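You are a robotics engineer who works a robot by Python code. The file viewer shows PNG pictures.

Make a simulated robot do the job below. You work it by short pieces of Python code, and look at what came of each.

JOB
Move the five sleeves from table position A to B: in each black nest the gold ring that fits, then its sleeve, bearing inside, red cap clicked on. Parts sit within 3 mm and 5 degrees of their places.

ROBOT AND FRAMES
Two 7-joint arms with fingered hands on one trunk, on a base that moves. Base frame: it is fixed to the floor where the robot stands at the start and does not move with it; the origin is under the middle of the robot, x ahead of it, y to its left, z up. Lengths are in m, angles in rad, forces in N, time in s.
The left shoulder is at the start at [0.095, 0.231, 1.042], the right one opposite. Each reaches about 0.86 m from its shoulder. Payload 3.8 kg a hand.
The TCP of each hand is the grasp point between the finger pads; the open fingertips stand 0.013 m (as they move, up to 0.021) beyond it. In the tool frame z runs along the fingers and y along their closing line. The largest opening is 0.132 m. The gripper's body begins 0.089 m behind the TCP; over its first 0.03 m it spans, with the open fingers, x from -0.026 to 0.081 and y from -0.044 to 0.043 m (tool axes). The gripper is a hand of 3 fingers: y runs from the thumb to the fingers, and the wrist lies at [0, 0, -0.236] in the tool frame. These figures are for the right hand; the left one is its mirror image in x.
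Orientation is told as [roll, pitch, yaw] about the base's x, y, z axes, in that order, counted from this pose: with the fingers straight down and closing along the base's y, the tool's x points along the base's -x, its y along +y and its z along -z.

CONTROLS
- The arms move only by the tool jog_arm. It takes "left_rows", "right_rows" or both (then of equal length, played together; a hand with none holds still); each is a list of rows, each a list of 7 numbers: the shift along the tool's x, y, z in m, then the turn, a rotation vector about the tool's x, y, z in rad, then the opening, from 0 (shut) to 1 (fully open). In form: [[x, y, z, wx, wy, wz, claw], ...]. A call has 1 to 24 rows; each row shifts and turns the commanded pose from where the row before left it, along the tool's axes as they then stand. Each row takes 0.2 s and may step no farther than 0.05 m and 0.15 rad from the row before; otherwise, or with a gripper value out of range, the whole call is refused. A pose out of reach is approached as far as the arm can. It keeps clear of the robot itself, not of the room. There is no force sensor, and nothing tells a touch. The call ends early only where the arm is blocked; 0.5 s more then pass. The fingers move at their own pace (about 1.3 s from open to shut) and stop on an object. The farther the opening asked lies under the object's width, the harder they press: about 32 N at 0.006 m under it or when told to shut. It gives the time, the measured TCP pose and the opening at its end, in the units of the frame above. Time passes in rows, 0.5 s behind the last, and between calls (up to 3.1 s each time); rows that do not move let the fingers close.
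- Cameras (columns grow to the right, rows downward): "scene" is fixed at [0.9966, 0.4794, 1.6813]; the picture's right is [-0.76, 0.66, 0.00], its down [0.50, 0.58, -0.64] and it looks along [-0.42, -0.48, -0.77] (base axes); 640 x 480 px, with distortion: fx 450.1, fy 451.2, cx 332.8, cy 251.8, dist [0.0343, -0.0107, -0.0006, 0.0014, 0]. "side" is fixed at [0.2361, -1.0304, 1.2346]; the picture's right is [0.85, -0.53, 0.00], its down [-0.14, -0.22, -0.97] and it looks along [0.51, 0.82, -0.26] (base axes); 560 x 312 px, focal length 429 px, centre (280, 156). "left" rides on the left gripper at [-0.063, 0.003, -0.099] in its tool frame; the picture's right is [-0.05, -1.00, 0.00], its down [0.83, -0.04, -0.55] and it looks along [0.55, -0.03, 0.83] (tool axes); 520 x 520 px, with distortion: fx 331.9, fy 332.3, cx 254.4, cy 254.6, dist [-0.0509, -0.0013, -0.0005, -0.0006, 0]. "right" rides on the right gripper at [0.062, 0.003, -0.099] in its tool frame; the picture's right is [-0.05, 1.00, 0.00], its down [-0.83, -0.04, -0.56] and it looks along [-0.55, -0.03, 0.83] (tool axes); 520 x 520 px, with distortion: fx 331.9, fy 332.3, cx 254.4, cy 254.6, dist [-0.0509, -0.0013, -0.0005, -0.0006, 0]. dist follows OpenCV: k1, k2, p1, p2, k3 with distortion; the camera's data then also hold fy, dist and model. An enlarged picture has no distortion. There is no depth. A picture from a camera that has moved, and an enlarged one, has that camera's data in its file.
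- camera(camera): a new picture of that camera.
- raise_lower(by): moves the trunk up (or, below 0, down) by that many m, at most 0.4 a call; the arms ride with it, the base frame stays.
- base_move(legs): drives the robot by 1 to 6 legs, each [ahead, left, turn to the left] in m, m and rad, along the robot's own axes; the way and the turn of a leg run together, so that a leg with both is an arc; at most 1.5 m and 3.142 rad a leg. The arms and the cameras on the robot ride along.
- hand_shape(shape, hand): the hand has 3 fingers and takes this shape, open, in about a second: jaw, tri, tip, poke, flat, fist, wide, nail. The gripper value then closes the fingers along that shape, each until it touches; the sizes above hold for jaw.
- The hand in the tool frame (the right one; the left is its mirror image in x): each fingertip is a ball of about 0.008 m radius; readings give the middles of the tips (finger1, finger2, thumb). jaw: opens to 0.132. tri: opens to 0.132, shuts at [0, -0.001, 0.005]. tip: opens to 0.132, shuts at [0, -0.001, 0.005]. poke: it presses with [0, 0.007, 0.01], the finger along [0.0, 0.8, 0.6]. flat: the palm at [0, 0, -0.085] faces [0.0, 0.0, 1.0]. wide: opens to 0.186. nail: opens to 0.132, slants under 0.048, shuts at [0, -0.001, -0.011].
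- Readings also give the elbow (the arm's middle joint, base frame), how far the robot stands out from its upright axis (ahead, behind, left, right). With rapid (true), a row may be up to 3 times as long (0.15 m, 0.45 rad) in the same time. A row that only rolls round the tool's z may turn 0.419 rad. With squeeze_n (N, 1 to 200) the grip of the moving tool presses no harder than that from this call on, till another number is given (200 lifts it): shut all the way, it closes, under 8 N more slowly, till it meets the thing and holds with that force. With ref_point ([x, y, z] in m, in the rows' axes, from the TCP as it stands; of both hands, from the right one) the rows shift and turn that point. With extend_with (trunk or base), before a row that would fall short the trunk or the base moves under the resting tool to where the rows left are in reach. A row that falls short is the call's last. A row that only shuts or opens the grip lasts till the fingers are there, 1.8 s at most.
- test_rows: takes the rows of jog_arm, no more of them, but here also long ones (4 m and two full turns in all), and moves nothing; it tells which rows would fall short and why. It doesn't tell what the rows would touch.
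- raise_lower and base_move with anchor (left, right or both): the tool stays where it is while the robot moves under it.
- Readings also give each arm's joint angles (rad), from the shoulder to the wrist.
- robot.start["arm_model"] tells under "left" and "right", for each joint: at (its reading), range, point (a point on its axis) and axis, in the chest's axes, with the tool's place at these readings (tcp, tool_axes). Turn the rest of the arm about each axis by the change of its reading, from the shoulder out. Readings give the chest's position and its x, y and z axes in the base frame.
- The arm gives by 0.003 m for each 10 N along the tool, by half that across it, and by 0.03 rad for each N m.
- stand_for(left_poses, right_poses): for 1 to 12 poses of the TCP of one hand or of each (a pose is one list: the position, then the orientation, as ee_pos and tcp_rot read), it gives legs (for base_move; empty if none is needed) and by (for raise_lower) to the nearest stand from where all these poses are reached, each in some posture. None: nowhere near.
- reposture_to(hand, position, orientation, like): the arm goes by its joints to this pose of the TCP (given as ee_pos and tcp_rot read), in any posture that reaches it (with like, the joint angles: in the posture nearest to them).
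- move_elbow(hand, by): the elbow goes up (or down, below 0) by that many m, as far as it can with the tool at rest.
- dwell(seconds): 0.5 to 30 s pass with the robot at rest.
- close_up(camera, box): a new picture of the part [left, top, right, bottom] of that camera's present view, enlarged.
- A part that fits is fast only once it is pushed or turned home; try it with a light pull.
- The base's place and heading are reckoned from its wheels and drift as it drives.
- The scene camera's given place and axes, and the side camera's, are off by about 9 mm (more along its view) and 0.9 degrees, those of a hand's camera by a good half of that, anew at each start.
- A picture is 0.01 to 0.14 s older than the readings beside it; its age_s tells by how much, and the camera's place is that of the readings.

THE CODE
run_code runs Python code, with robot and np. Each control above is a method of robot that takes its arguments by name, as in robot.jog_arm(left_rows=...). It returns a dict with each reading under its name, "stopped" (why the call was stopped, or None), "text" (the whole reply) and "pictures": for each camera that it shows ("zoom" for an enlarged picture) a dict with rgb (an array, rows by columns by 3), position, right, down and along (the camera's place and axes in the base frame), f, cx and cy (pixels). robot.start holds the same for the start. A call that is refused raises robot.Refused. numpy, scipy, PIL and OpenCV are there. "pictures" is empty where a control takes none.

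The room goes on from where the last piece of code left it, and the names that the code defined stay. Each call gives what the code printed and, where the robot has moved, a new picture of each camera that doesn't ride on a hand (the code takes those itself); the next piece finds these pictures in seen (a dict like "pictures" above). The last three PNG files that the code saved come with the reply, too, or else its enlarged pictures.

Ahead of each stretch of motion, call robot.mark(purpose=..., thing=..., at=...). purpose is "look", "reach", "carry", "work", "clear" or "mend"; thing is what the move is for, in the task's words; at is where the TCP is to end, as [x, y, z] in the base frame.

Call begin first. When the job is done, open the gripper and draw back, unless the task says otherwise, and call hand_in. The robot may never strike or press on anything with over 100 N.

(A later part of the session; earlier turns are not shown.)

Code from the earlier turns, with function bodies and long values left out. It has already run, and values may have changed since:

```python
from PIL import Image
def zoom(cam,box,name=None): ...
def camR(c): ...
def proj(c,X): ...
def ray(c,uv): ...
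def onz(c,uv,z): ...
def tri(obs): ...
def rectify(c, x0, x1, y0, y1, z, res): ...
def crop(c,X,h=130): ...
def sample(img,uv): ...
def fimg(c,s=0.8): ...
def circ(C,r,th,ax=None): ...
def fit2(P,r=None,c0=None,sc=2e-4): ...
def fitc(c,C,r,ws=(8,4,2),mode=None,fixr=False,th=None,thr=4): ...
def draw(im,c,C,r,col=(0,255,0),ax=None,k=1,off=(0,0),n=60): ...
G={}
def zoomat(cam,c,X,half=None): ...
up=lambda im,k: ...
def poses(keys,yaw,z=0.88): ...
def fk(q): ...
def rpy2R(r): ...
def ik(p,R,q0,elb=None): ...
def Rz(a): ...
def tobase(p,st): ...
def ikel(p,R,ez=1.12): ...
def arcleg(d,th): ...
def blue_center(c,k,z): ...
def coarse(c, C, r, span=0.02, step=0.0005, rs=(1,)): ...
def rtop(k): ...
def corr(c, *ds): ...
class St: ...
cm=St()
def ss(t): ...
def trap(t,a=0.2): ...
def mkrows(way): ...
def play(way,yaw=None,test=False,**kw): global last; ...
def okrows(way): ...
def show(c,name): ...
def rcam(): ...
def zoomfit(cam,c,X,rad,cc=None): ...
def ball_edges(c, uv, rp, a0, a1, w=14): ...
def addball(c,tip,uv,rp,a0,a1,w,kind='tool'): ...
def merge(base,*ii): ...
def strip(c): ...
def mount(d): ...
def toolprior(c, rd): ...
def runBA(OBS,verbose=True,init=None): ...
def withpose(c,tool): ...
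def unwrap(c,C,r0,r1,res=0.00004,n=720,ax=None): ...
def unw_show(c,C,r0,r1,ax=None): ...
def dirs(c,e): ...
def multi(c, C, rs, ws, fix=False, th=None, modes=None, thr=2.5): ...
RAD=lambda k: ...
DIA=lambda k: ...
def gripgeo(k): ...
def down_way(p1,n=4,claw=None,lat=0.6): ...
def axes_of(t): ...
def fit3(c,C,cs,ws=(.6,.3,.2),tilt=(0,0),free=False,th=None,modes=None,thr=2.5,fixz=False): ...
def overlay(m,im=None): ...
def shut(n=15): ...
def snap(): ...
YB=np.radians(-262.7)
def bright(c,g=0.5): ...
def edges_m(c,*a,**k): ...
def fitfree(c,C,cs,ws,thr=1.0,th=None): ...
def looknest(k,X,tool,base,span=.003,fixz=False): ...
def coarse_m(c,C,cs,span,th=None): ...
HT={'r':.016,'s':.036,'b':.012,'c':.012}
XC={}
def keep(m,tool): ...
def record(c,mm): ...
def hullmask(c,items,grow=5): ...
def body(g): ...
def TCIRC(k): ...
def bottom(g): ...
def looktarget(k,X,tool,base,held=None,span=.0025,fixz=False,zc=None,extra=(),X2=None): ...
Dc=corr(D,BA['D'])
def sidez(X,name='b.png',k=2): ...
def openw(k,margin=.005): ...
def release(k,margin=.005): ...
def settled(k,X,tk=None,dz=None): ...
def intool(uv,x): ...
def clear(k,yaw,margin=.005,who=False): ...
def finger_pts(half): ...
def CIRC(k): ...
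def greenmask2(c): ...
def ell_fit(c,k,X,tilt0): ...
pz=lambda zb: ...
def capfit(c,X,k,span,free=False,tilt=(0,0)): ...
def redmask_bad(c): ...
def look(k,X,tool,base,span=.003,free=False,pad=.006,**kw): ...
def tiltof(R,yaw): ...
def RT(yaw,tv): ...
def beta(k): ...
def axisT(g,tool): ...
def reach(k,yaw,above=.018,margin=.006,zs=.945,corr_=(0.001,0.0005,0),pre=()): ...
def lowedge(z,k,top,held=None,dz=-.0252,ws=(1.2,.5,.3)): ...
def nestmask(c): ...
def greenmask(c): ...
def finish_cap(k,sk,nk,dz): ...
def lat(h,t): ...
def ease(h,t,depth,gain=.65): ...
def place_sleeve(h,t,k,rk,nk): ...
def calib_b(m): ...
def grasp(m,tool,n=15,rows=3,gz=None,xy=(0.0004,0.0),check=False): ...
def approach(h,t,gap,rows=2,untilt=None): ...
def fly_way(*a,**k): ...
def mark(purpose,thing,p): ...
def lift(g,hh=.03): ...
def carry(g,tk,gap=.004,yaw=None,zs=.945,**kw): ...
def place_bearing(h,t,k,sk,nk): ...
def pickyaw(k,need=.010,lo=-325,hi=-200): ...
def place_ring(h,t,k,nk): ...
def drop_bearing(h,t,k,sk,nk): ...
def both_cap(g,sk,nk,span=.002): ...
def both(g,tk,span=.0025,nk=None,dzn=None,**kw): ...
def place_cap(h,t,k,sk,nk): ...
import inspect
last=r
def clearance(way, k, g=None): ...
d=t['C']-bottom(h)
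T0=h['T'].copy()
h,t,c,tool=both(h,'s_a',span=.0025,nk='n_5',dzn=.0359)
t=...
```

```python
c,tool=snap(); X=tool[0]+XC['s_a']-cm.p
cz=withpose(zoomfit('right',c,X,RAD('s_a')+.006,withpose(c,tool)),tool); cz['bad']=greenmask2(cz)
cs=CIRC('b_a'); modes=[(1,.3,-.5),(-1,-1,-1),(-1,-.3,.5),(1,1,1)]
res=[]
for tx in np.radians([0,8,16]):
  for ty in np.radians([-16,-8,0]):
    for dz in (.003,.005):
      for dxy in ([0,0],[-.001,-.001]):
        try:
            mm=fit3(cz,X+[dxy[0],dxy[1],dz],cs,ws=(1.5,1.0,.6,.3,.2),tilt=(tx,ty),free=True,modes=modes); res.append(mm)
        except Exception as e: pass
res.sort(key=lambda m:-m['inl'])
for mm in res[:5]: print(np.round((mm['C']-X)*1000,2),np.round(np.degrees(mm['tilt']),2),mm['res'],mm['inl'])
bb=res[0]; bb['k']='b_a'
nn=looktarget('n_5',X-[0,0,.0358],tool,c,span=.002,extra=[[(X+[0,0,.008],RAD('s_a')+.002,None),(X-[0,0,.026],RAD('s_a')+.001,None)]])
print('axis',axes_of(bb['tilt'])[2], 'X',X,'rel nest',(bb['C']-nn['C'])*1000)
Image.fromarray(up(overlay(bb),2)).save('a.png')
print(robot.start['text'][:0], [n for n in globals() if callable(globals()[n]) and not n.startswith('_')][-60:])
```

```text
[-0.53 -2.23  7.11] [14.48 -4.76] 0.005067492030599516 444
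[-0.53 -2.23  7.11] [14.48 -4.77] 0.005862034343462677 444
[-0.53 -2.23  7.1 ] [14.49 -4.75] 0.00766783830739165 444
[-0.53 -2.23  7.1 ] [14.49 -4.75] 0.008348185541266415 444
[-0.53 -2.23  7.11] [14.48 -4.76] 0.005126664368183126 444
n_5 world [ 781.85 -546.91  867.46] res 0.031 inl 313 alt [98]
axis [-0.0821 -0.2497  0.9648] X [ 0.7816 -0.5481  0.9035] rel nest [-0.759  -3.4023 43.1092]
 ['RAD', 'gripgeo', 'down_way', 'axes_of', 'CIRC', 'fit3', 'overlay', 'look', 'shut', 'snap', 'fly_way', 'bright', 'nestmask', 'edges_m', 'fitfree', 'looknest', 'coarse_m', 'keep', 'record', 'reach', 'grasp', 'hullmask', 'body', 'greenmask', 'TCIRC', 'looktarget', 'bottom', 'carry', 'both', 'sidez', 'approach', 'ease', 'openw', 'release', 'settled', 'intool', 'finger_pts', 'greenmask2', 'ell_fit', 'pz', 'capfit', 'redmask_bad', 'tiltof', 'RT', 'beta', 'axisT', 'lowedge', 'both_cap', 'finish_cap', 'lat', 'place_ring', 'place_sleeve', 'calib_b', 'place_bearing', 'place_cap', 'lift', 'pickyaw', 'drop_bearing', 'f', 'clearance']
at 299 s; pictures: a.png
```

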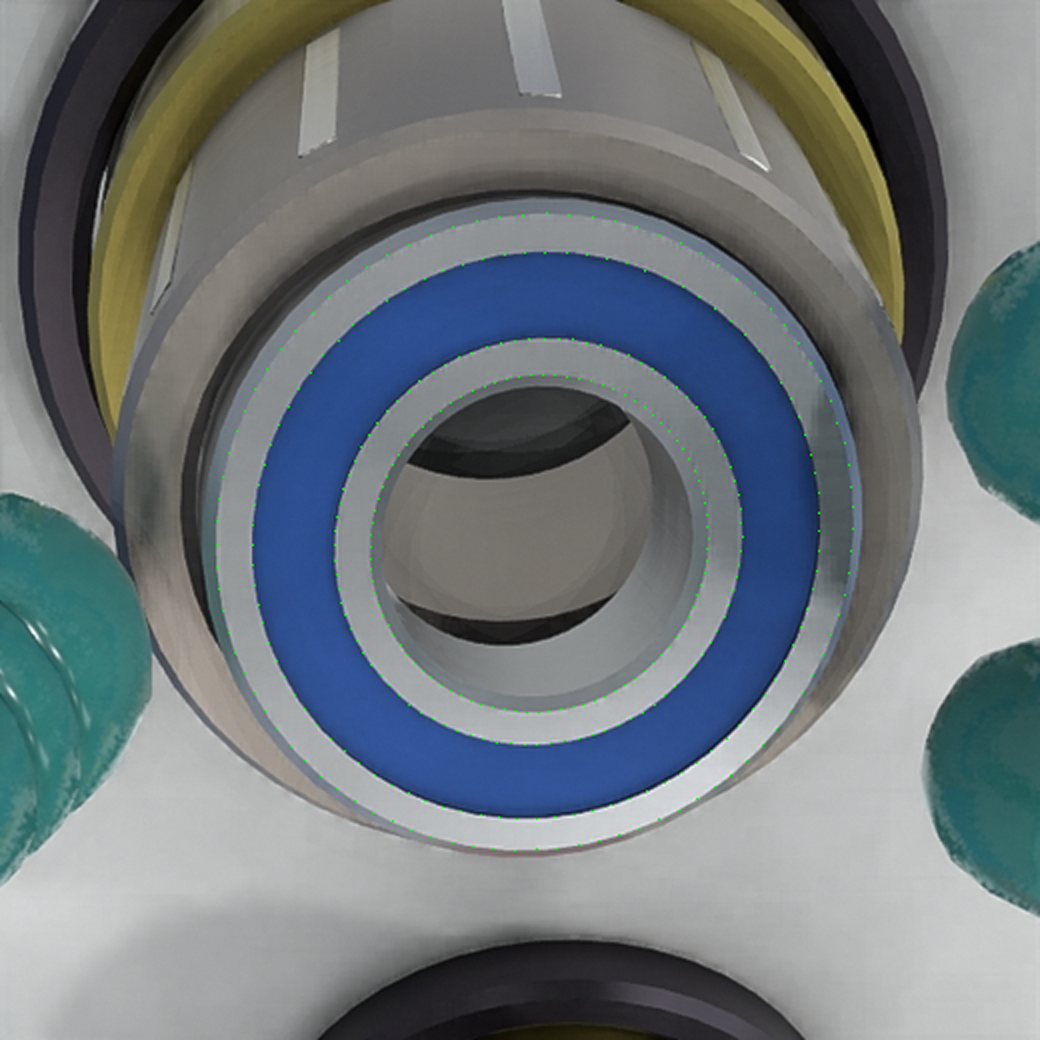

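```python
import linecache
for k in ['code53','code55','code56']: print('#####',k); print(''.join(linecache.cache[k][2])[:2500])
print(last['right_fingertips'], cm.claw*.132, XC['s_a'], XC['n_5'], cm.p, tiltof(cm.R,cm.yaw))
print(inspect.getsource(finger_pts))
```

```text
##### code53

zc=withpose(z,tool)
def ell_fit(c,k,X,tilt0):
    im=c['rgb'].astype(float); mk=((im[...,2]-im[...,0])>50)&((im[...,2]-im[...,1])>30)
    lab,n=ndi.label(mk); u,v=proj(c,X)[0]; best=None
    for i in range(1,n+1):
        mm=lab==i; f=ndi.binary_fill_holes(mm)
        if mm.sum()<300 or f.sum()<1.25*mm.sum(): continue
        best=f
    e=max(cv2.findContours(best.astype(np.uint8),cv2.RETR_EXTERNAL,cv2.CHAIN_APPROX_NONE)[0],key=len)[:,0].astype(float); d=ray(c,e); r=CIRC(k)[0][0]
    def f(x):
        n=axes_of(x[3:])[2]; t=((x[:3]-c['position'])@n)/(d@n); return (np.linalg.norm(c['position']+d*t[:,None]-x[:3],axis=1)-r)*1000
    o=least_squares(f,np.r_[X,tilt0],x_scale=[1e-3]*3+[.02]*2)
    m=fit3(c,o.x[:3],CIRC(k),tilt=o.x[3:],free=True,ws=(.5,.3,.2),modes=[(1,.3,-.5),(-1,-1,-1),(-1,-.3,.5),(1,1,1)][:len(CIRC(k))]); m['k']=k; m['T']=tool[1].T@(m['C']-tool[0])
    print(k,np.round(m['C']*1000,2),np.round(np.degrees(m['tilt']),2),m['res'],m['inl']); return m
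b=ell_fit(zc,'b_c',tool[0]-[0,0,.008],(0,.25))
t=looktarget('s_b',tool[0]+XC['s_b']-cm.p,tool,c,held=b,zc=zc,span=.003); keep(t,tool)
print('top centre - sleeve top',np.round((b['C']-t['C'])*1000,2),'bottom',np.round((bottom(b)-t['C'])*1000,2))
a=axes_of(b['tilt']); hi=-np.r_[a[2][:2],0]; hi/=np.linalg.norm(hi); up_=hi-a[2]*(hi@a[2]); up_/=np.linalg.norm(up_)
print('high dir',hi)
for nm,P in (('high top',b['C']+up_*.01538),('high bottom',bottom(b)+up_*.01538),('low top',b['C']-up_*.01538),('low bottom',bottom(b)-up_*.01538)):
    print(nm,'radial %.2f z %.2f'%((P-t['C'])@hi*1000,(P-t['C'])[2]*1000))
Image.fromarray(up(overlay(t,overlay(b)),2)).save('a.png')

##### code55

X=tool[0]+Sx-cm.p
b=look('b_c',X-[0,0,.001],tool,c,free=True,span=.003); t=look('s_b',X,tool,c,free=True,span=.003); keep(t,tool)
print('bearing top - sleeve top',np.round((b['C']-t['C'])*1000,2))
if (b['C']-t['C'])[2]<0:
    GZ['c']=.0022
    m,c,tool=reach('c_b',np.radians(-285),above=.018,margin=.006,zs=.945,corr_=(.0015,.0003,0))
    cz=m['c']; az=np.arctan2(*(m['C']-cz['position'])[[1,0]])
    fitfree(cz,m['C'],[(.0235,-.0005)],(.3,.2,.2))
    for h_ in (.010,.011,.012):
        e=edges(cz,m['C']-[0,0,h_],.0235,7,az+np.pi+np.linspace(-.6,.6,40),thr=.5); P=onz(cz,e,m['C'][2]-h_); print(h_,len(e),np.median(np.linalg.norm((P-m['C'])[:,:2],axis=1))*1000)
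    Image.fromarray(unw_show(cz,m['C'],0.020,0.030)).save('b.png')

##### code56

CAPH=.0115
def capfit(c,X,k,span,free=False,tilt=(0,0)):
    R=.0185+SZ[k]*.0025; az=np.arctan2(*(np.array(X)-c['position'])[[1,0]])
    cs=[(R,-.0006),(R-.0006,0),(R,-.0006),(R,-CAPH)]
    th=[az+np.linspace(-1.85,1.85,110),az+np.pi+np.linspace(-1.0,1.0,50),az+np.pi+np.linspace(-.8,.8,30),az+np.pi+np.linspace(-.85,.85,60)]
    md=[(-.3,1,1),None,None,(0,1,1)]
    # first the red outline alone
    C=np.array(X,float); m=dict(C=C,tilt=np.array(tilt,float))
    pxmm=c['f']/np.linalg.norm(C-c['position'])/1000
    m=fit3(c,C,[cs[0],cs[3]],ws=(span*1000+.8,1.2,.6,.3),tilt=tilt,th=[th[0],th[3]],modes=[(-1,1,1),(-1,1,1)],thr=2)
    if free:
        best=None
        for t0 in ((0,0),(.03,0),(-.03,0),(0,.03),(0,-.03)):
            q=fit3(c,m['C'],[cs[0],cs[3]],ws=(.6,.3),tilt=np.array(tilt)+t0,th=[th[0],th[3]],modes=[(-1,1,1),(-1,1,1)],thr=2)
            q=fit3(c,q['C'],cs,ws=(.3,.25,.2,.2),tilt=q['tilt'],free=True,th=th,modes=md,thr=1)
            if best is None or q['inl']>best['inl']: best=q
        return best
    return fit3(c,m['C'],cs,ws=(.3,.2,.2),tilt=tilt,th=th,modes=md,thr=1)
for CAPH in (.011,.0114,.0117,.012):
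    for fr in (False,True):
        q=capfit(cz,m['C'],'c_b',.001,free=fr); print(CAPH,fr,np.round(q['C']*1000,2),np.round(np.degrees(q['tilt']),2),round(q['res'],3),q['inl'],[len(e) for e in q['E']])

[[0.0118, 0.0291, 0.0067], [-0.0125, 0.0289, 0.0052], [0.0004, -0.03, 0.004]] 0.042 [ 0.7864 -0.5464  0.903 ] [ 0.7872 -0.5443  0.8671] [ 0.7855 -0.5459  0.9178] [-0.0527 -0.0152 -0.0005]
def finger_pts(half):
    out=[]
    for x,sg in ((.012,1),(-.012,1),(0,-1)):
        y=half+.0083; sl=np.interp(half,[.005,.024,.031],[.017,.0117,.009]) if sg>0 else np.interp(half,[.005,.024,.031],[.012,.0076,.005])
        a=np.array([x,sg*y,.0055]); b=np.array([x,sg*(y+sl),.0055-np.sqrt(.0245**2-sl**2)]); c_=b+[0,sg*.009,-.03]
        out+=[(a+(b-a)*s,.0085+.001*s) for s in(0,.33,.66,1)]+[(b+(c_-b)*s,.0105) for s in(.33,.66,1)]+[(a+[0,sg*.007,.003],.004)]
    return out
at 299 s; pictures: none, as the robot has not moved
```

```python
ax=axes_of(bb['tilt'])[2]; hi=-np.r_[ax[:2],0]; hi/=np.linalg.norm(hi)
Sx=cm.p+(nn['C']+[-.00017,-.0011,.0358]-tool[0]); print(Sx,XC['s_a'],hi)
XC['s_a']=Sx.copy()
th_=np.array([.0004,-.030,.004]); B=Sx+hi*.0115; Rv=cm.R.copy()
pzz=lambda zb: np.r_[B[:2],Sx[2]+zb+.008]-Rv@th_
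p0=cm.p.copy(); pa=pzz(.0175); pb=pzz(.0125); pc=pzz(.0050)
way=[(np.r_[p0[:2],p0[2]+.011],Rv,cm.claw),(np.r_[(p0[:2]*.7+pa[:2]*.3),pa[2]],Rv,cm.claw),(pa,Rv,cm.claw),(pb+[0,0,.002],Rv,cm.claw)]
way+=[(pb+(pc-pb)*s_,Rv,cm.claw) for s_ in(.15,.55,1)]
print([np.round(w[0],4) for w in way]); print(play(way,test=True))
mark('mend','bearing',pc)
play(way)
c,tool=snap(); z=zoomfit('right',c,tool[0]+Sx-cm.p,.03,withpose(c,tool)); Image.fromarray(np.hstack([c['rgb'],z['rgb']])).save('a.png')
sz=sidez(XC['s_a'])
```

```text
[ 0.7864 -0.5463  0.9028] [ 0.7864 -0.5464  0.903 ] [ 0.3124  0.95   -0.    ]
[array([ 0.7855, -0.5459,  0.9288]), array([ 0.778 , -0.5438,  0.9339]), array([ 0.7605, -0.5389,  0.9339]), array([ 0.7605, -0.5389,  0.9309]), array([ 0.7605, -0.5389,  0.9277]), array([ 0.7605, -0.5389,  0.9247]), array([ 0.7605, -0.5389,  0.9214])]
every row is in reach
right fingertips at the last pose, as now bent (base frame): [[0.728, -0.555, 0.917], [0.725, -0.531, 0.919], [0.785, -0.536, 0.916]]
t 300.4 stop None cmd [ 0.7605 -0.5389  0.9214] read-cmd mm [-4.4 -0.6  1.2] mrad [-2.7 -4.1 -3.3] w 0.0408 elbow z 1.1286 q [1.831, 2.147, -1.442, 1.115, -1.237, 1.689, -0.232]
  tips [[0.0118, 0.0291, 0.0067], [-0.0125, 0.0289, 0.0052], [-0.0006, -0.0296, 0.0056]] chest [0.1951, -0.0173, 1.0269]
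at 300 s; pictures: scene, side, a.png, b.png
```

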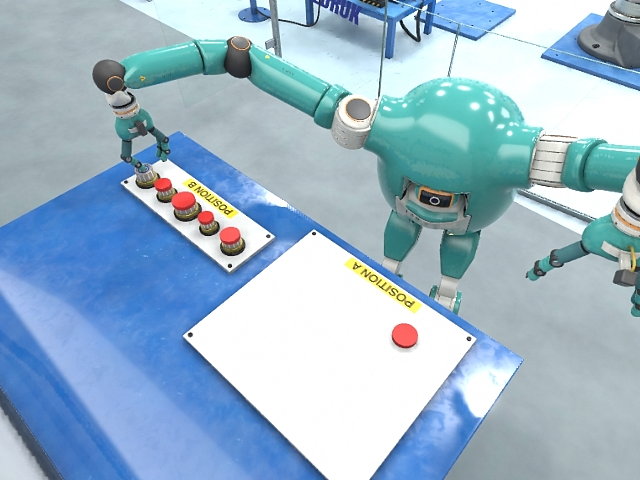

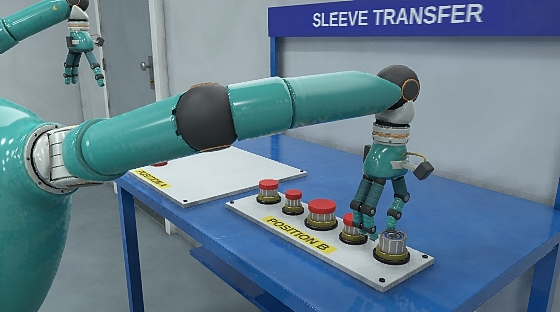

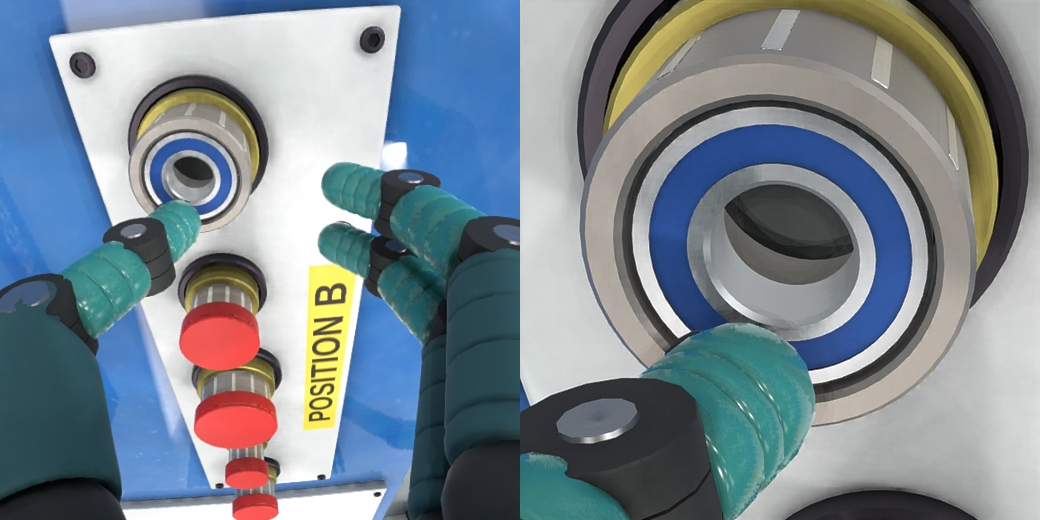

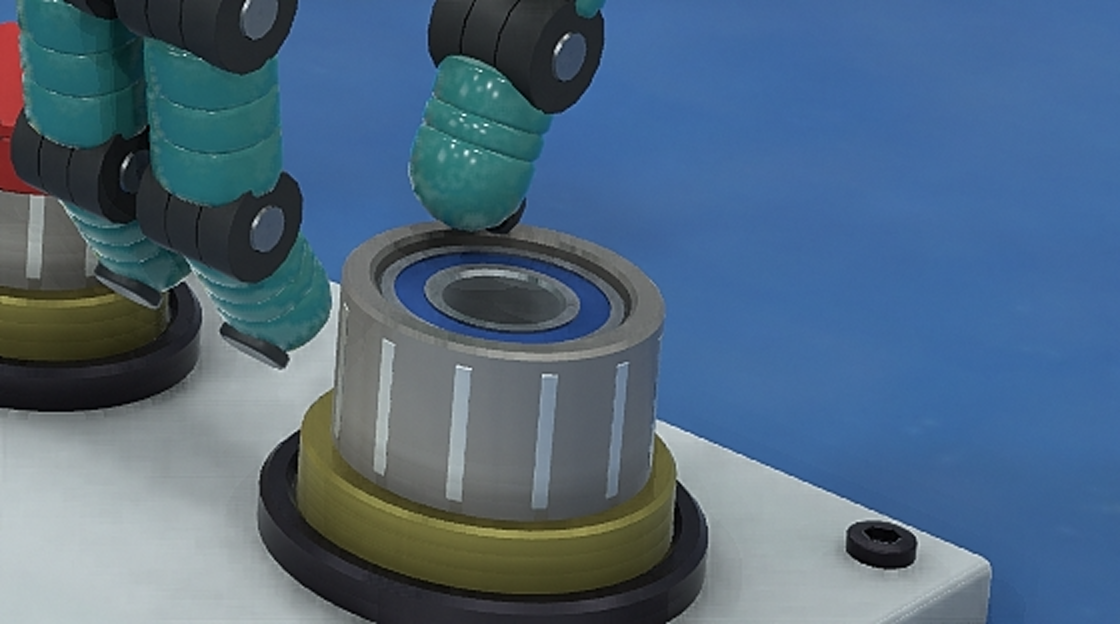

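```python
X=tool[0]+Sx-cm.p
t=look('s_a',X,tool,c,free=True,span=.003); b=look('b_a',t['C']-[0,0,.0013],tool,c,free=True,span=.0015)
d=b['C']-t['C']; print('bearing top - sleeve top',np.round(d*1000,2))
n=looktarget('n_5',t['C']-[0,0,.0358],tool,c,held=t,span=.002); print('sleeve - nest',(t['C']-n['C'])*1000)
keep(t,tool); keep(n,tool)
if -.0019<d[2]<-.0005 and np.degrees(np.linalg.norm(b['tilt']))<1.5:
    res=reach('c_d',pickyaw('c_d'),zs=.955,corr_=(.0035,.002,.0008))
    if res: m,c,tool=res
```

```text
s_a world [ 782.38 -547.51  903.39] tool [ 11.07 -26.11  17.26] tilt deg [-0.04 -0.06] res 0.023 inl 193
b_a world [ 782.4  -547.75  902.06] tool [ 11.33 -26.16  18.58] tilt deg [0.03 0.01] res 0.012 inl 371
bearing top - sleeve top [ 0.02 -0.24 -1.32]
n_5 world [ 782.63 -546.38  867.48] res 0.030 inl 319 alt [80]
sleeve - nest [-0.2453 -1.1277 35.9113]
yaw -265 (1, '')
t 305.7 stop None cmd [0.6015 0.2391 0.8948] read-cmd mm [-2.7 -2.4  0.1] mrad [-2.1  0.9 -3.2] w 0.0613 elbow z 1.0986 q [2.264, 0.592, -1.312, 1.349, -1.367, 1.662, 1.62]
  tips [[0.0125, 0.039, 0.0058], [-0.0116, 0.0383, 0.0045], [-0.0005, -0.0398, 0.0035]] chest [0.1941, -0.0173, 1.0256]
c_d world [599.31 236.71 873.69] tool [-0.68 -0.78 20.74] tilt deg [0. 0.] res 0.017 inl 243
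  map err [ 1.33 -0.4   0.3 ] cmd-frame err [3.77 2.66 0.64]
at 306 s; pictures: scene, side, a.png
```

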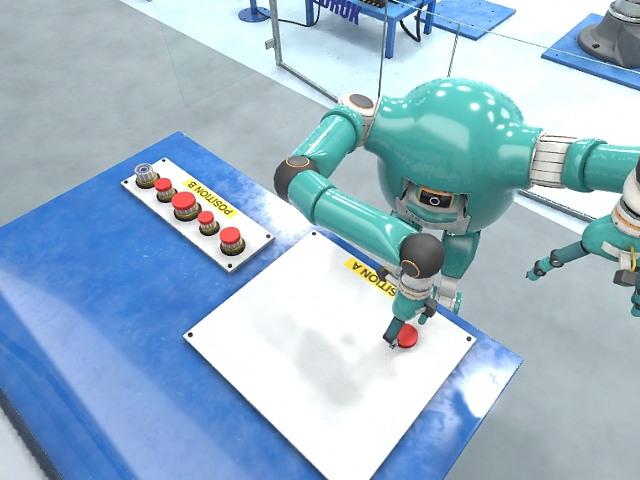

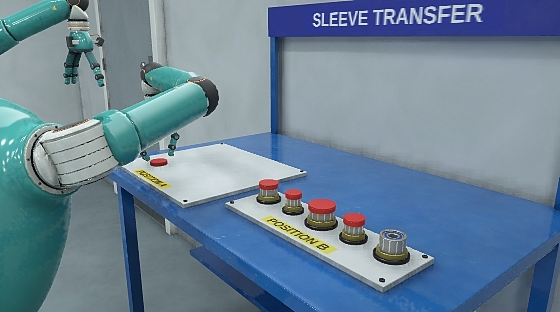

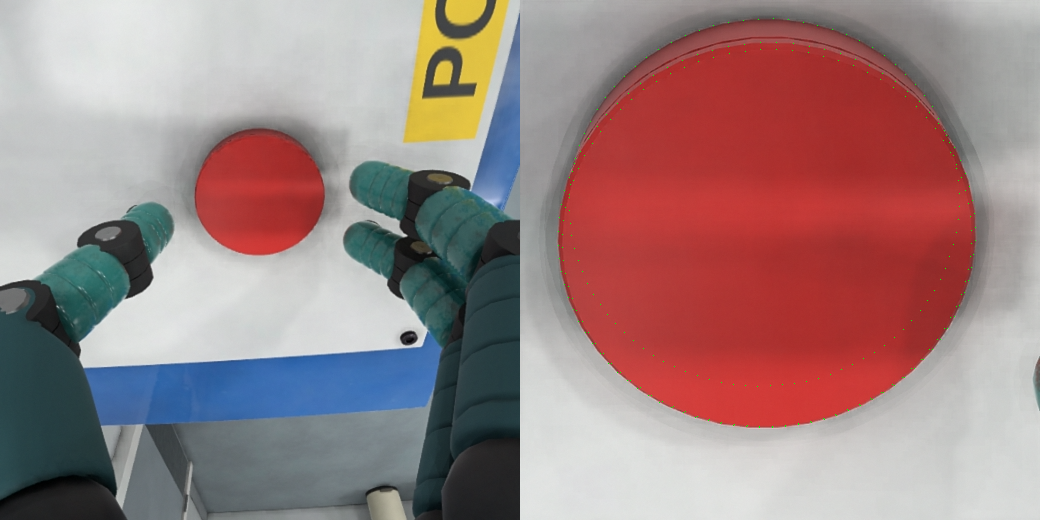

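```python
g=grasp(m,tool,n=20,check=True,gz=.0020,xy=(.0004,0)); g=lift(g,.035)
a=g['aT']; tv=np.cross(a,[0,0,-1.]); R1=RT(YB,tv); p1=XC['s_a']+[0,0,.004]-R1@(g['T']-a*HT['c'])
way=fly_way(p1,YB,zs=.95,tv=tv,h0=.7,nu=2.5); print(len(way),clearance(way,'c_d'))
if np.degrees(np.linalg.norm(g['tilt']))<2.5 and carry(g,'s_a',gap=.004,zs=.95,h0=.7,nu=2.5): h,t,c,tool=both_cap(g,'s_a','n_5')
```

```text
t 306.7 stop None cmd [0.6017 0.2402 0.876 ] read-cmd mm [-1.9 -1.2  1. ] mrad [-2.1  0.9 -3.2] w 0.0613 elbow z 1.091 q [2.238, 0.585, -1.325, 1.356, -1.388, 1.634, 1.621]
  tips [[0.0125, 0.039, 0.0058], [-0.0116, 0.0383, 0.0045], [-0.0005, -0.0398, 0.0035]] chest [0.1941, -0.0173, 1.0256]
c_d world [598.93 237.56 873.62] tool [1.06 0.67 3.1 ] tilt deg [0. 0.] res 0.019 inl 237
t 308.3 stop None cmd [0.6012 0.2396 0.8752] read-cmd mm [-1.5 -1.4  2.2] mrad [-2.1  0.9 -3.2] w 0.0446 elbow z 1.091 q [2.238, 0.586, -1.325, 1.361, -1.388, 1.634, 1.625]
  tips [[0.0119, 0.0299, 0.0045], [-0.0121, 0.0301, 0.0052], [-0.0004, -0.0304, 0.0043]] chest [0.1941, -0.0173, 1.0255]
c_d world [598.23 237.17 874.72] tool [0.32 0.74 2.17] tilt deg [ 0.03 -0.3 ] res 0.018 inl 198
t 309.3 stop None cmd [0.6012 0.2396 0.9102] read-cmd mm [-2.5 -3.5  1.1] mrad [-2.1  0.9 -5.2] w 0.0443 elbow z 1.1032 q [2.288, 0.59, -1.297, 1.326, -1.351, 1.688, 1.611]
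  tips [[0.0119, 0.0299, 0.0045], [-0.0121, 0.0301, 0.0052], [-0.0004, -0.0304, 0.0043]] chest [0.194, -0.0173, 1.0256]
c_d world [598.34 236.24 908.72] tool [0.27 0.77 2.36] tilt deg [ 0.2  -0.62] res 0.017 inl 211
  lift slip [-0.04  0.04  0.19]
24 [('n_1', 0.028), ('n_2', 0.028), ('n_3', 0.028), ('n_4', 0.0279)]
t 314.4 stop None cmd [ 0.7876 -0.5461  0.921 ] read-cmd mm [-4.4 -1.3  0.1] mrad [ 3.   4.2 -1.3] w 0.044 elbow z 1.1235 q [1.81, 2.054, -1.421, 0.965, -1.264, 1.688, -0.288]
  tips [[0.0119, 0.0299, 0.0045], [-0.0121, 0.0301, 0.0052], [-0.0004, -0.0304, 0.0043]] chest [0.1952, -0.0164, 1.0286]
c_d world [ 782.   -547.47  919.02] tool [0.05 0.24 2.28] tilt deg [-0.15  0.3 ] res 0.019 inl 178
n_5 world [ 782.49 -546.56  867.83] res 0.031 inl 304 alt [92]
s_a - nest [-0.1  -1.21 35.8 ] res 0.025 inl 104
  target - bottom mm [ 0.46 -0.27 -3.39]
at 314 s; pictures: scene, side, a.png
```

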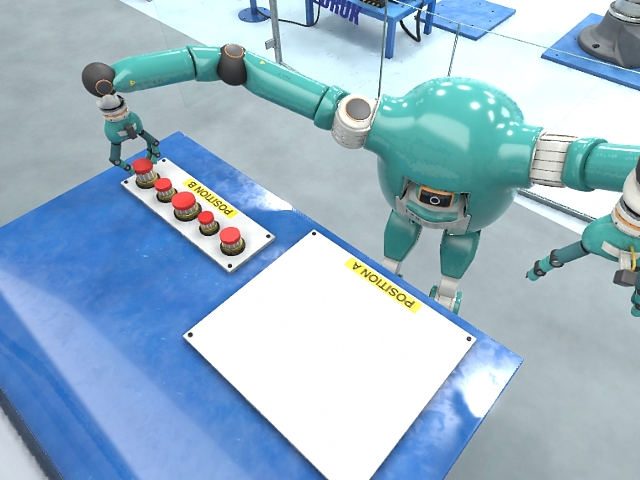

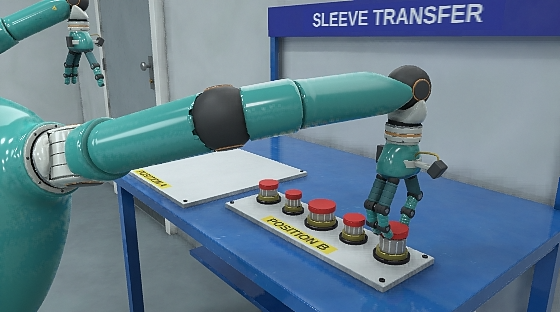

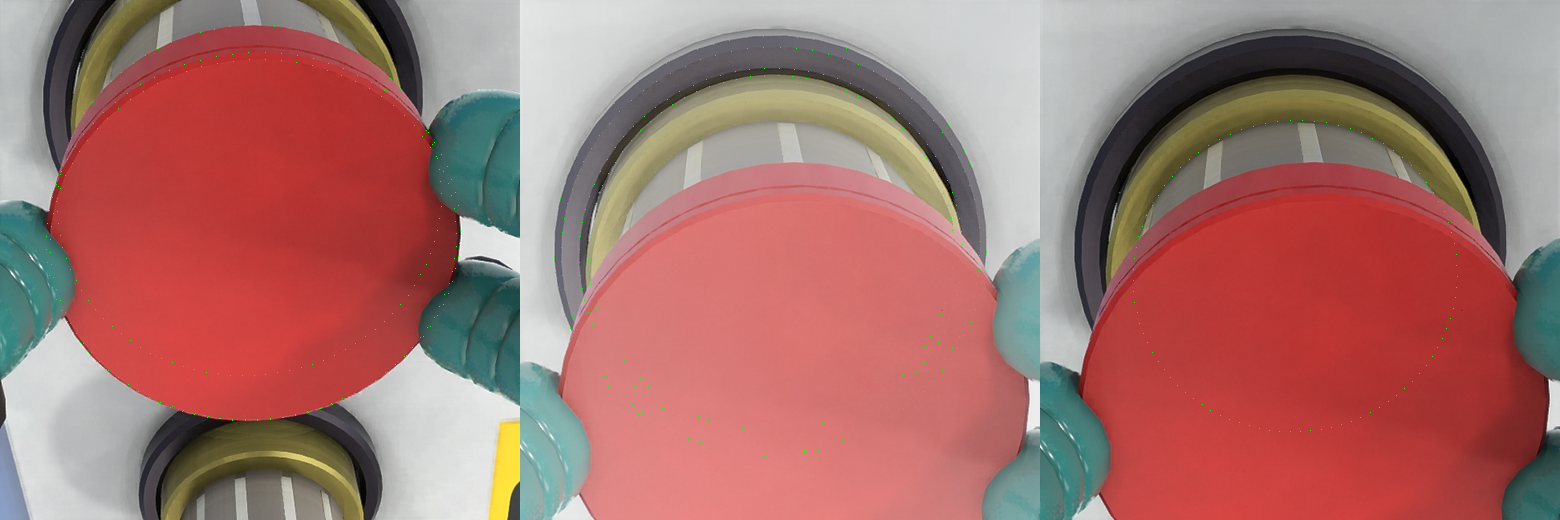

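```python
approach(h,t,.0004); h,t,c,tool=both_cap(h,'s_a','n_5')
if lat(h,t)<=.00055 and np.degrees(np.linalg.norm(h['tilt']))<=1:
    h,t,ok=place_cap(h,t,'c_d','s_a','n_5'); print(ok)
```

```text
t 315.2 stop None cmd [ 0.7879 -0.5463  0.918 ] read-cmd mm [-6.5 -0.3  0.8] mrad [ 3.   4.2 -3.3] w 0.044 elbow z 1.124 q [1.805, 2.056, -1.431, 0.972, -1.253, 1.674, -0.286]
  tips [[0.0119, 0.0299, 0.0045], [-0.0121, 0.0301, 0.0052], [-0.0004, -0.0304, 0.0043]] chest [0.1952, -0.0164, 1.0286]
c_d world [ 781.84 -546.74  915.97] tool [0.04 0.25 2.28] tilt deg [-0.08  0.23] res 0.018 inl 173
n_5 world [ 782.6  -545.51  868.44] res 0.030 inl 303 alt [102]
s_a - nest [-0.12 -1.21 35.8 ] res 0.016 inl 92
  target - bottom mm [0.68 0.03 0.26]
at 315 s; pictures: scene, side, a.png
```

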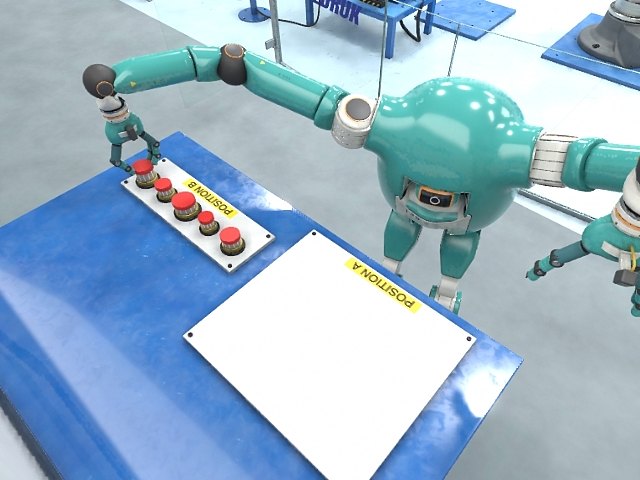

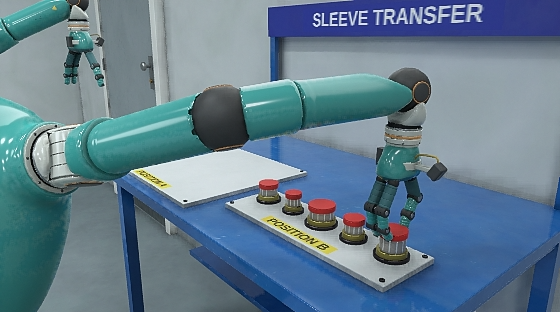

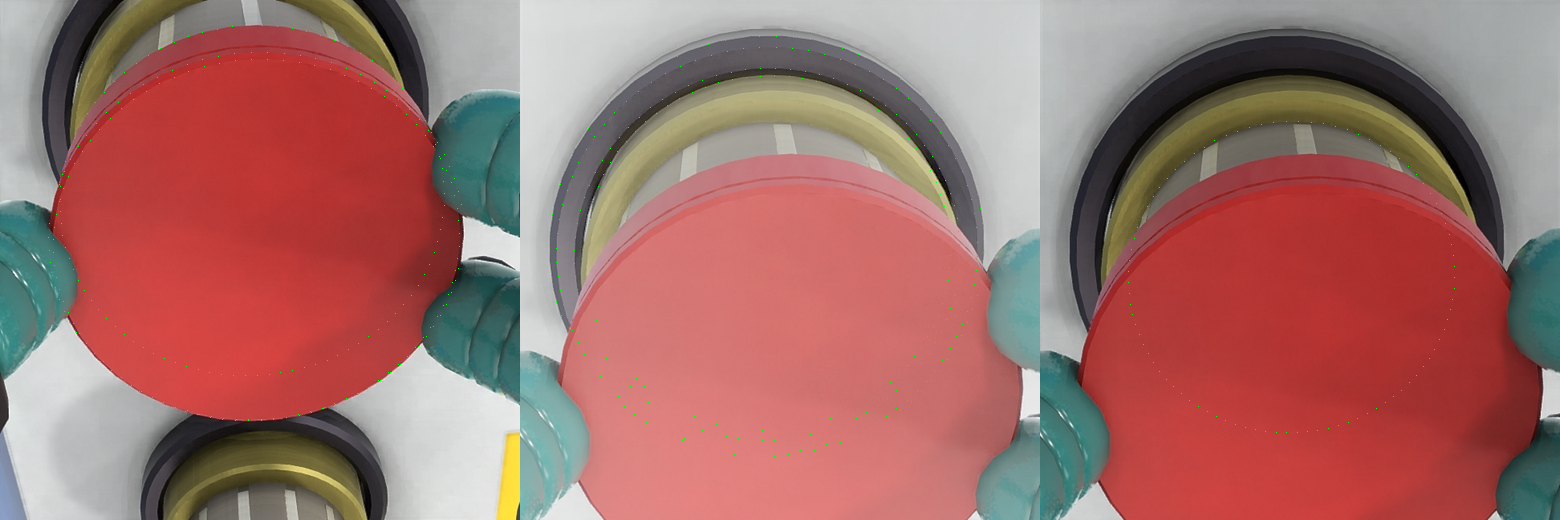

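```python
k,sk,nk='c_d','s_a','n_5'
T0=h['T'].copy(); ease(h,t,.0035,gain=.8); h,t,c,tool=both_cap(h,sk,nk); print('  slip',np.round((h['T']-T0)*1000,2))
d=t['C']-bottom(h)
if d[2]<.002 or np.degrees(np.linalg.norm(h['tilt']))>2: print('NOT ON'); z=sidez(t['C'])
else:
    XC[sk]=cm.p+tool[1]@t['T']
    ps=cm.p+[0,0,d[2]-.009]; mark('work','red cap',ps)
    play([(ps+[0,0,z],cm.R,0.0) for z in (.002,-.001,-.004,-.0068)])
    h,t,c,tool=both_cap(h,sk,nk); print('  pressed: cap top - nest top',np.round((h['C']-t['n']['C'])*1000,2)); z=sidez(t['C'],'c.png')
    mark('work','red cap',ps+[0,0,.004])
    play([(ps+[0,0,z],cm.R,0.0) for z in (-.002,.002,.0042)])
    h,t,c,tool=both_cap(h,sk,nk); print('  pulled: cap top - nest top',np.round((h['C']-t['n']['C'])*1000,2)); z=sidez(t['C'],'b.png')
```

```text
t 315.9 stop None cmd [ 0.7885 -0.5463  0.9148] read-cmd mm [-7.6 -0.9  0.9] mrad [ 3.   4.2 -3.3] w 0.044 elbow z 1.124 q [1.801, 2.058, -1.436, 0.977, -1.246, 1.665, -0.286]
  tips [[0.0119, 0.0299, 0.0045], [-0.0121, 0.0301, 0.0052], [-0.0004, -0.0304, 0.0043]] chest [0.1951, -0.0165, 1.0286]
c_d world [ 781.2  -546.74  913.39] tool [0.04 0.19 2.26] tilt deg [-0.35  0.18] res 0.017 inl 177
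n_5 world [ 781.66 -545.61  867.98] res 0.031 inl 301 alt [101]
s_a - nest [-0.11 -1.21 35.8 ] res 0.025 inl 88
  target - bottom mm [ 0.39 -0.01  2.4 ]
  slip [-0.01 -0.06 -0.03]
t 317.0 stop None cmd [ 0.7885 -0.5463  0.9014] read-cmd mm [-7.4 -1.4  6.5] mrad [ 2.7 -1.9 -5.3] w 0.0443 elbow z 1.1242 q [1.785, 2.061, -1.461, 0.99, -1.222, 1.63, -0.284]
  tips [[0.0113, 0.0285, 0.0048], [-0.0132, 0.029, 0.0045], [0.0003, -0.031, 0.004]] chest [0.1932, -0.0162, 1.0282]
c_d world [ 781.69 -547.65  907.1 ] tool [ 0.11 -0.18  0.41] tilt deg [0.2  0.06] res 0.016 inl 180
n_5 world [ 781.77 -546.34  867.93] res 0.020 inl 274 alt [119]
s_a - nest [-0.11 -1.22 35.8 ] res 0.020 inl 54
  target - bottom mm [-0.02  0.05  8.63]
  pressed: cap top - nest top [-0.08 -1.31 39.17]
t 317.8 stop None cmd [ 0.7885 -0.5463  0.9124] read-cmd mm [-6.2 -1.3 -0.4] mrad [ 2.2  2.1 -3.3] w 0.0441 elbow z 1.1232 q [1.785, 2.056, -1.438, 0.977, -1.236, 1.653, -0.288]
  tips [[0.0113, 0.0285, 0.0048], [-0.0132, 0.029, 0.0045], [0.0003, -0.031, 0.004]] chest [0.1945, -0.0179, 1.027]
c_d world [ 782.93 -548.18  909.62] tool [-0.09 -0.56  1.84] tilt deg [0.19 0.64] res 0.016 inl 171
n_5 world [ 782.22 -546.75  867.32] res 0.031 inl 274 alt [114]
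s_a - nest [ 0.62 -0.27 35.8 ] res 0.025 inl 46
  target - bottom mm [0.04 1.11 5.5 ]
  pulled: cap top - nest top [ 0.71 -1.43 42.29]
at 320 s; pictures: scene, side, c.png, a.png, b.png
```

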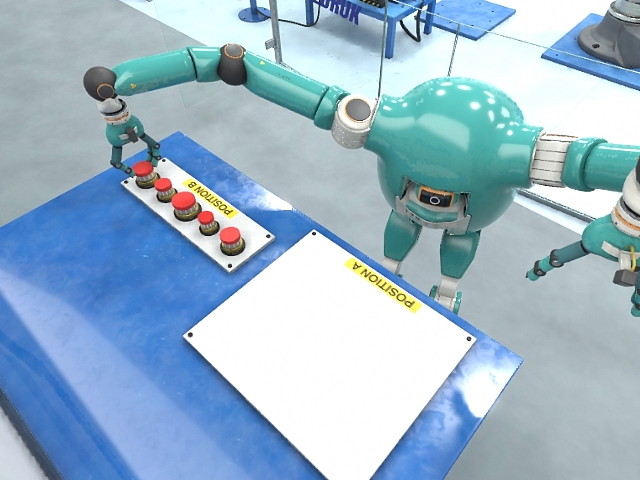

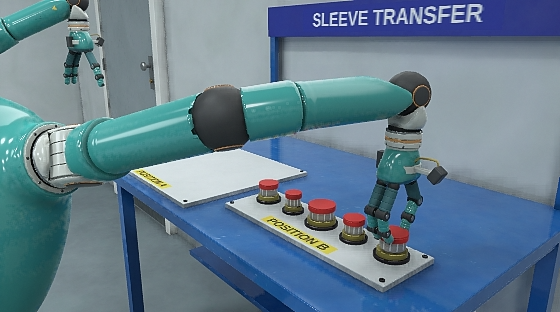

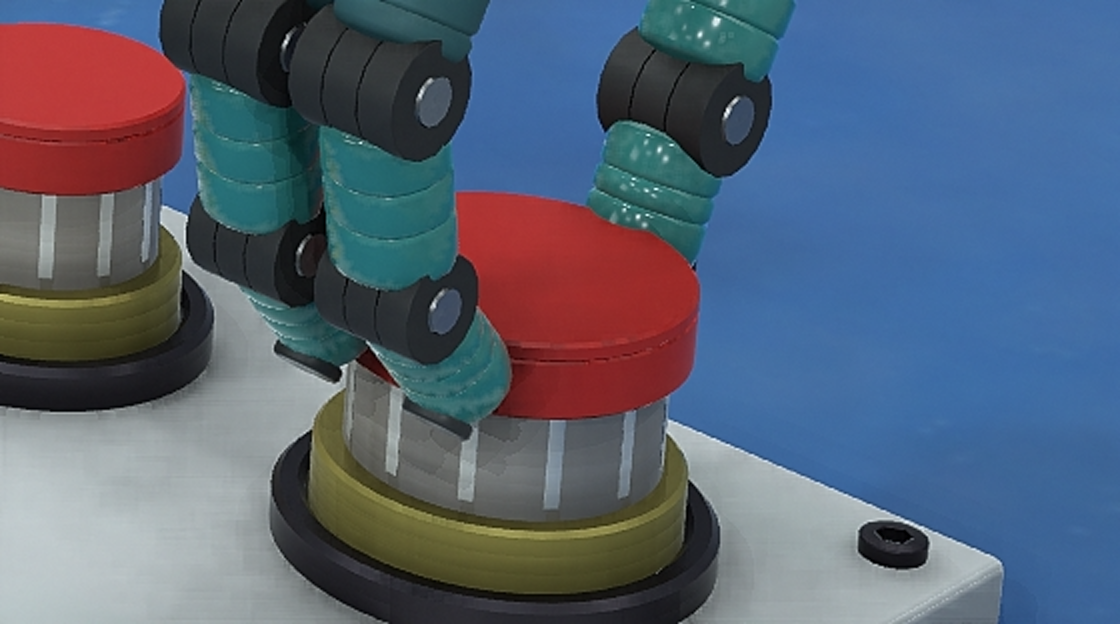

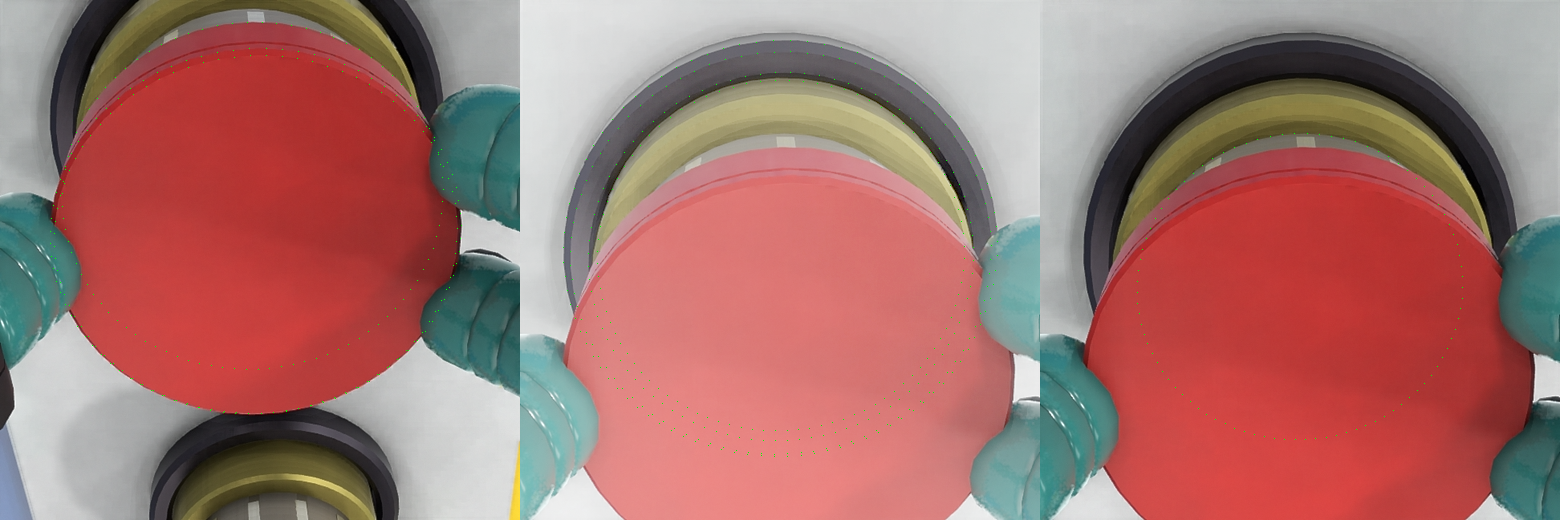

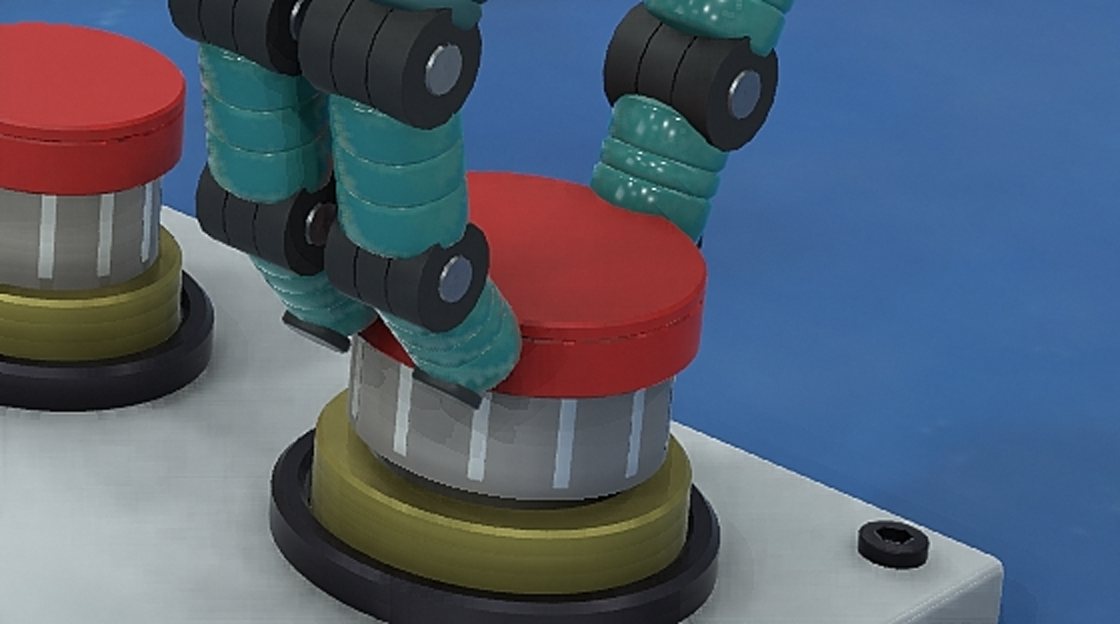

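```python
s,n=finish_cap('c_d','s_a','n_5',.0035)
```

```text
t 320.6 stop None cmd [ 0.7885 -0.5463  0.9089] read-cmd mm [-4.7 -2.   0. ] mrad [ 1.8  5.1 -2.3] w 0.0433 elbow z 1.1219 q [1.782, 2.058, -1.445, 0.981, -1.229, 1.646, -0.288]
  tips [[0.0113, 0.0285, 0.0048], [-0.0132, 0.029, 0.0045], [0.0003, -0.031, 0.004]] chest [0.1945, -0.018, 1.027]
t 322.0 stop None cmd [ 0.7885 -0.5463  0.9089] read-cmd mm [-4.7 -2.1  0.5] mrad [ 2.3  1.1 -4.3] w 0.0598 elbow z 1.1219 q [1.782, 2.058, -1.445, 0.979, -1.23, 1.646, -0.288]
  tips [[0.0124, 0.0372, 0.0048], [-0.0117, 0.0383, 0.0054], [0.0005, -0.0391, 0.0041]] chest [0.1944, -0.0179, 1.027]
c_d world [ 783.71 -547.95  906.83] tool [-0.4  -0.57  2.71] tilt deg [ 0.12 -0.02] res 0.019 inl 207
n_5 world [ 783.02 -546.81  867.6 ] res 0.031 inl 290 alt [106]
cap top - nest top [ 0.7  -1.14 39.23]
at 322 s; pictures: scene, side, b.png
```

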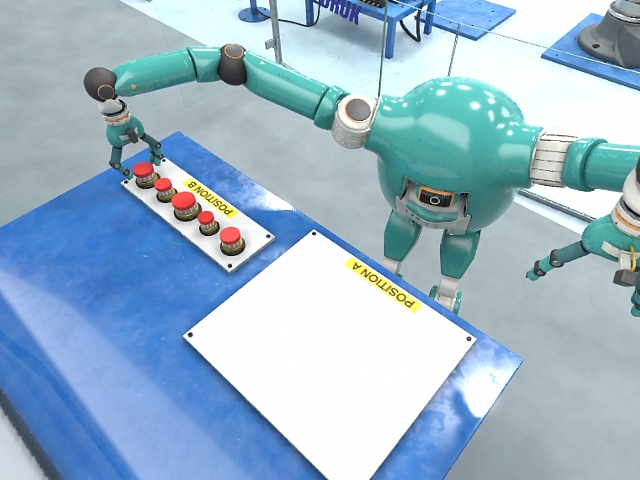

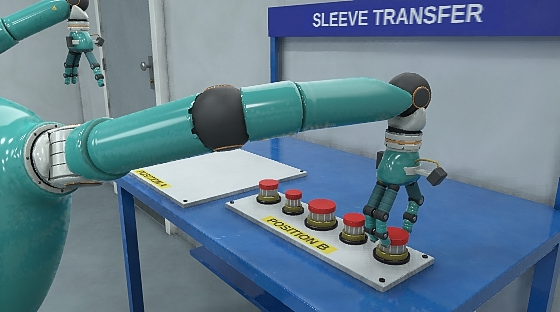

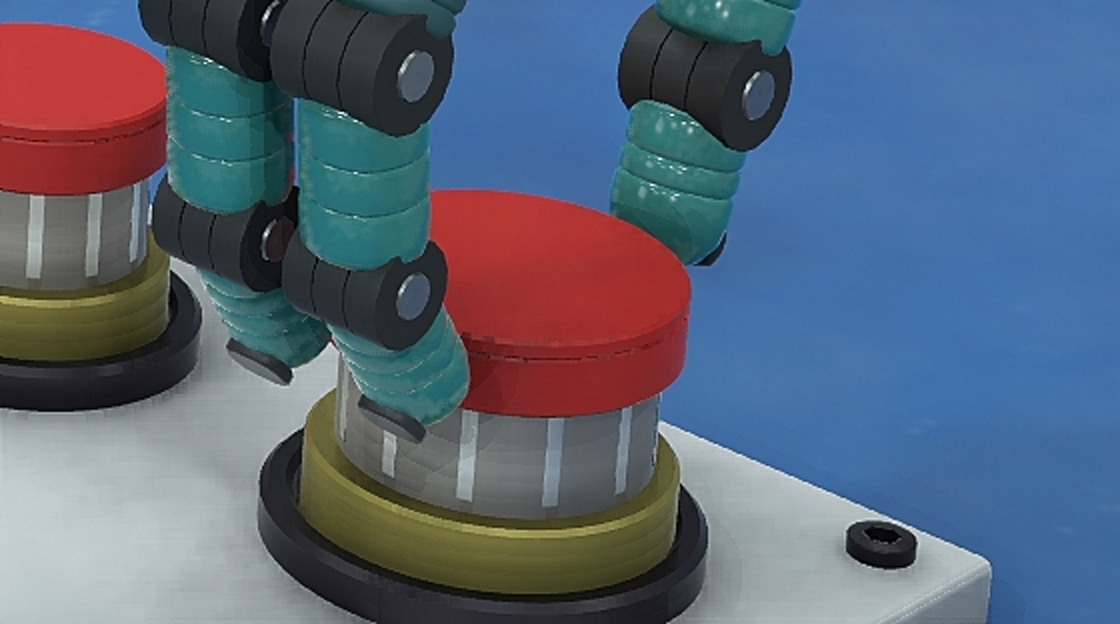

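```python
p0=cm.p.copy(); p1=np.array([.64,-.51,1.04]); c0=cm.claw; N=9; way=[]
for i in range(1,N+1):
    sl=float(ss((i-1.8)/(N-1.8))); sz_=float(ss(i/7.))
    way.append((np.r_[p0[:2]+(p1[:2]-p0[:2])*sl,p0[2]+(p1[2]-p0[2])*sz_],cm.R,float(c0+(1-c0)*ss((i-1)/6))))
print(okrows(way),[np.round(w[0],3) for w in way]); tt=play(way,test=True); print(tt)
if tt.startswith('every row') and okrows(way):
    mark('clear','red cap',p1); play(way)
    ims=[]
    for nk in ['n_1','n_2','n_3','n_4','n_5']:
        X=G[nk]['C']+[0,0,.018]
        z=zoomat('side',Dc,X); im=z['rgb']; W=im.shape[1]; ims.append(im[:,W//2-150:W//2+150])
    Image.fromarray(np.hstack(ims)).save('a.png')
    z=zoom('scene',[110,140,290,275]); Image.fromarray(up(z['rgb'],1.6)).save('b.png')
```

```text
True [array([ 0.788, -0.546,  0.916]), array([ 0.788, -0.546,  0.935]), array([ 0.777, -0.544,  0.96 ]), array([ 0.755, -0.538,  0.988]), array([ 0.727, -0.531,  1.014]), array([ 0.696, -0.524,  1.033]), array([ 0.668, -0.517,  1.04 ]), array([ 0.648, -0.512,  1.04 ]), array([ 0.64, -0.51,  1.04])]
every row is in reach
right fingertips at the last pose, as now bent (base frame): [[0.6, -0.527, 1.037], [0.596, -0.504, 1.037], [0.674, -0.506, 1.035]]
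t 324.3 stop None cmd [ 0.64 -0.51  1.04] read-cmd mm [-4.9 -0.7  2. ] mrad [ 1.3  1.  -3.3] w 0.1322 elbow z 1.1717 q [1.728, 2.513, -1.093, 1.494, -1.134, 1.92, -0.086]
  tips [[0.0121, 0.0742, 0.0048], [-0.0118, 0.0736, 0.005], [-0.0002, -0.0753, 0.0041]] chest [0.1944, -0.0179, 1.0266]
at 324 s; pictures: scene, side, a.png, b.png
```

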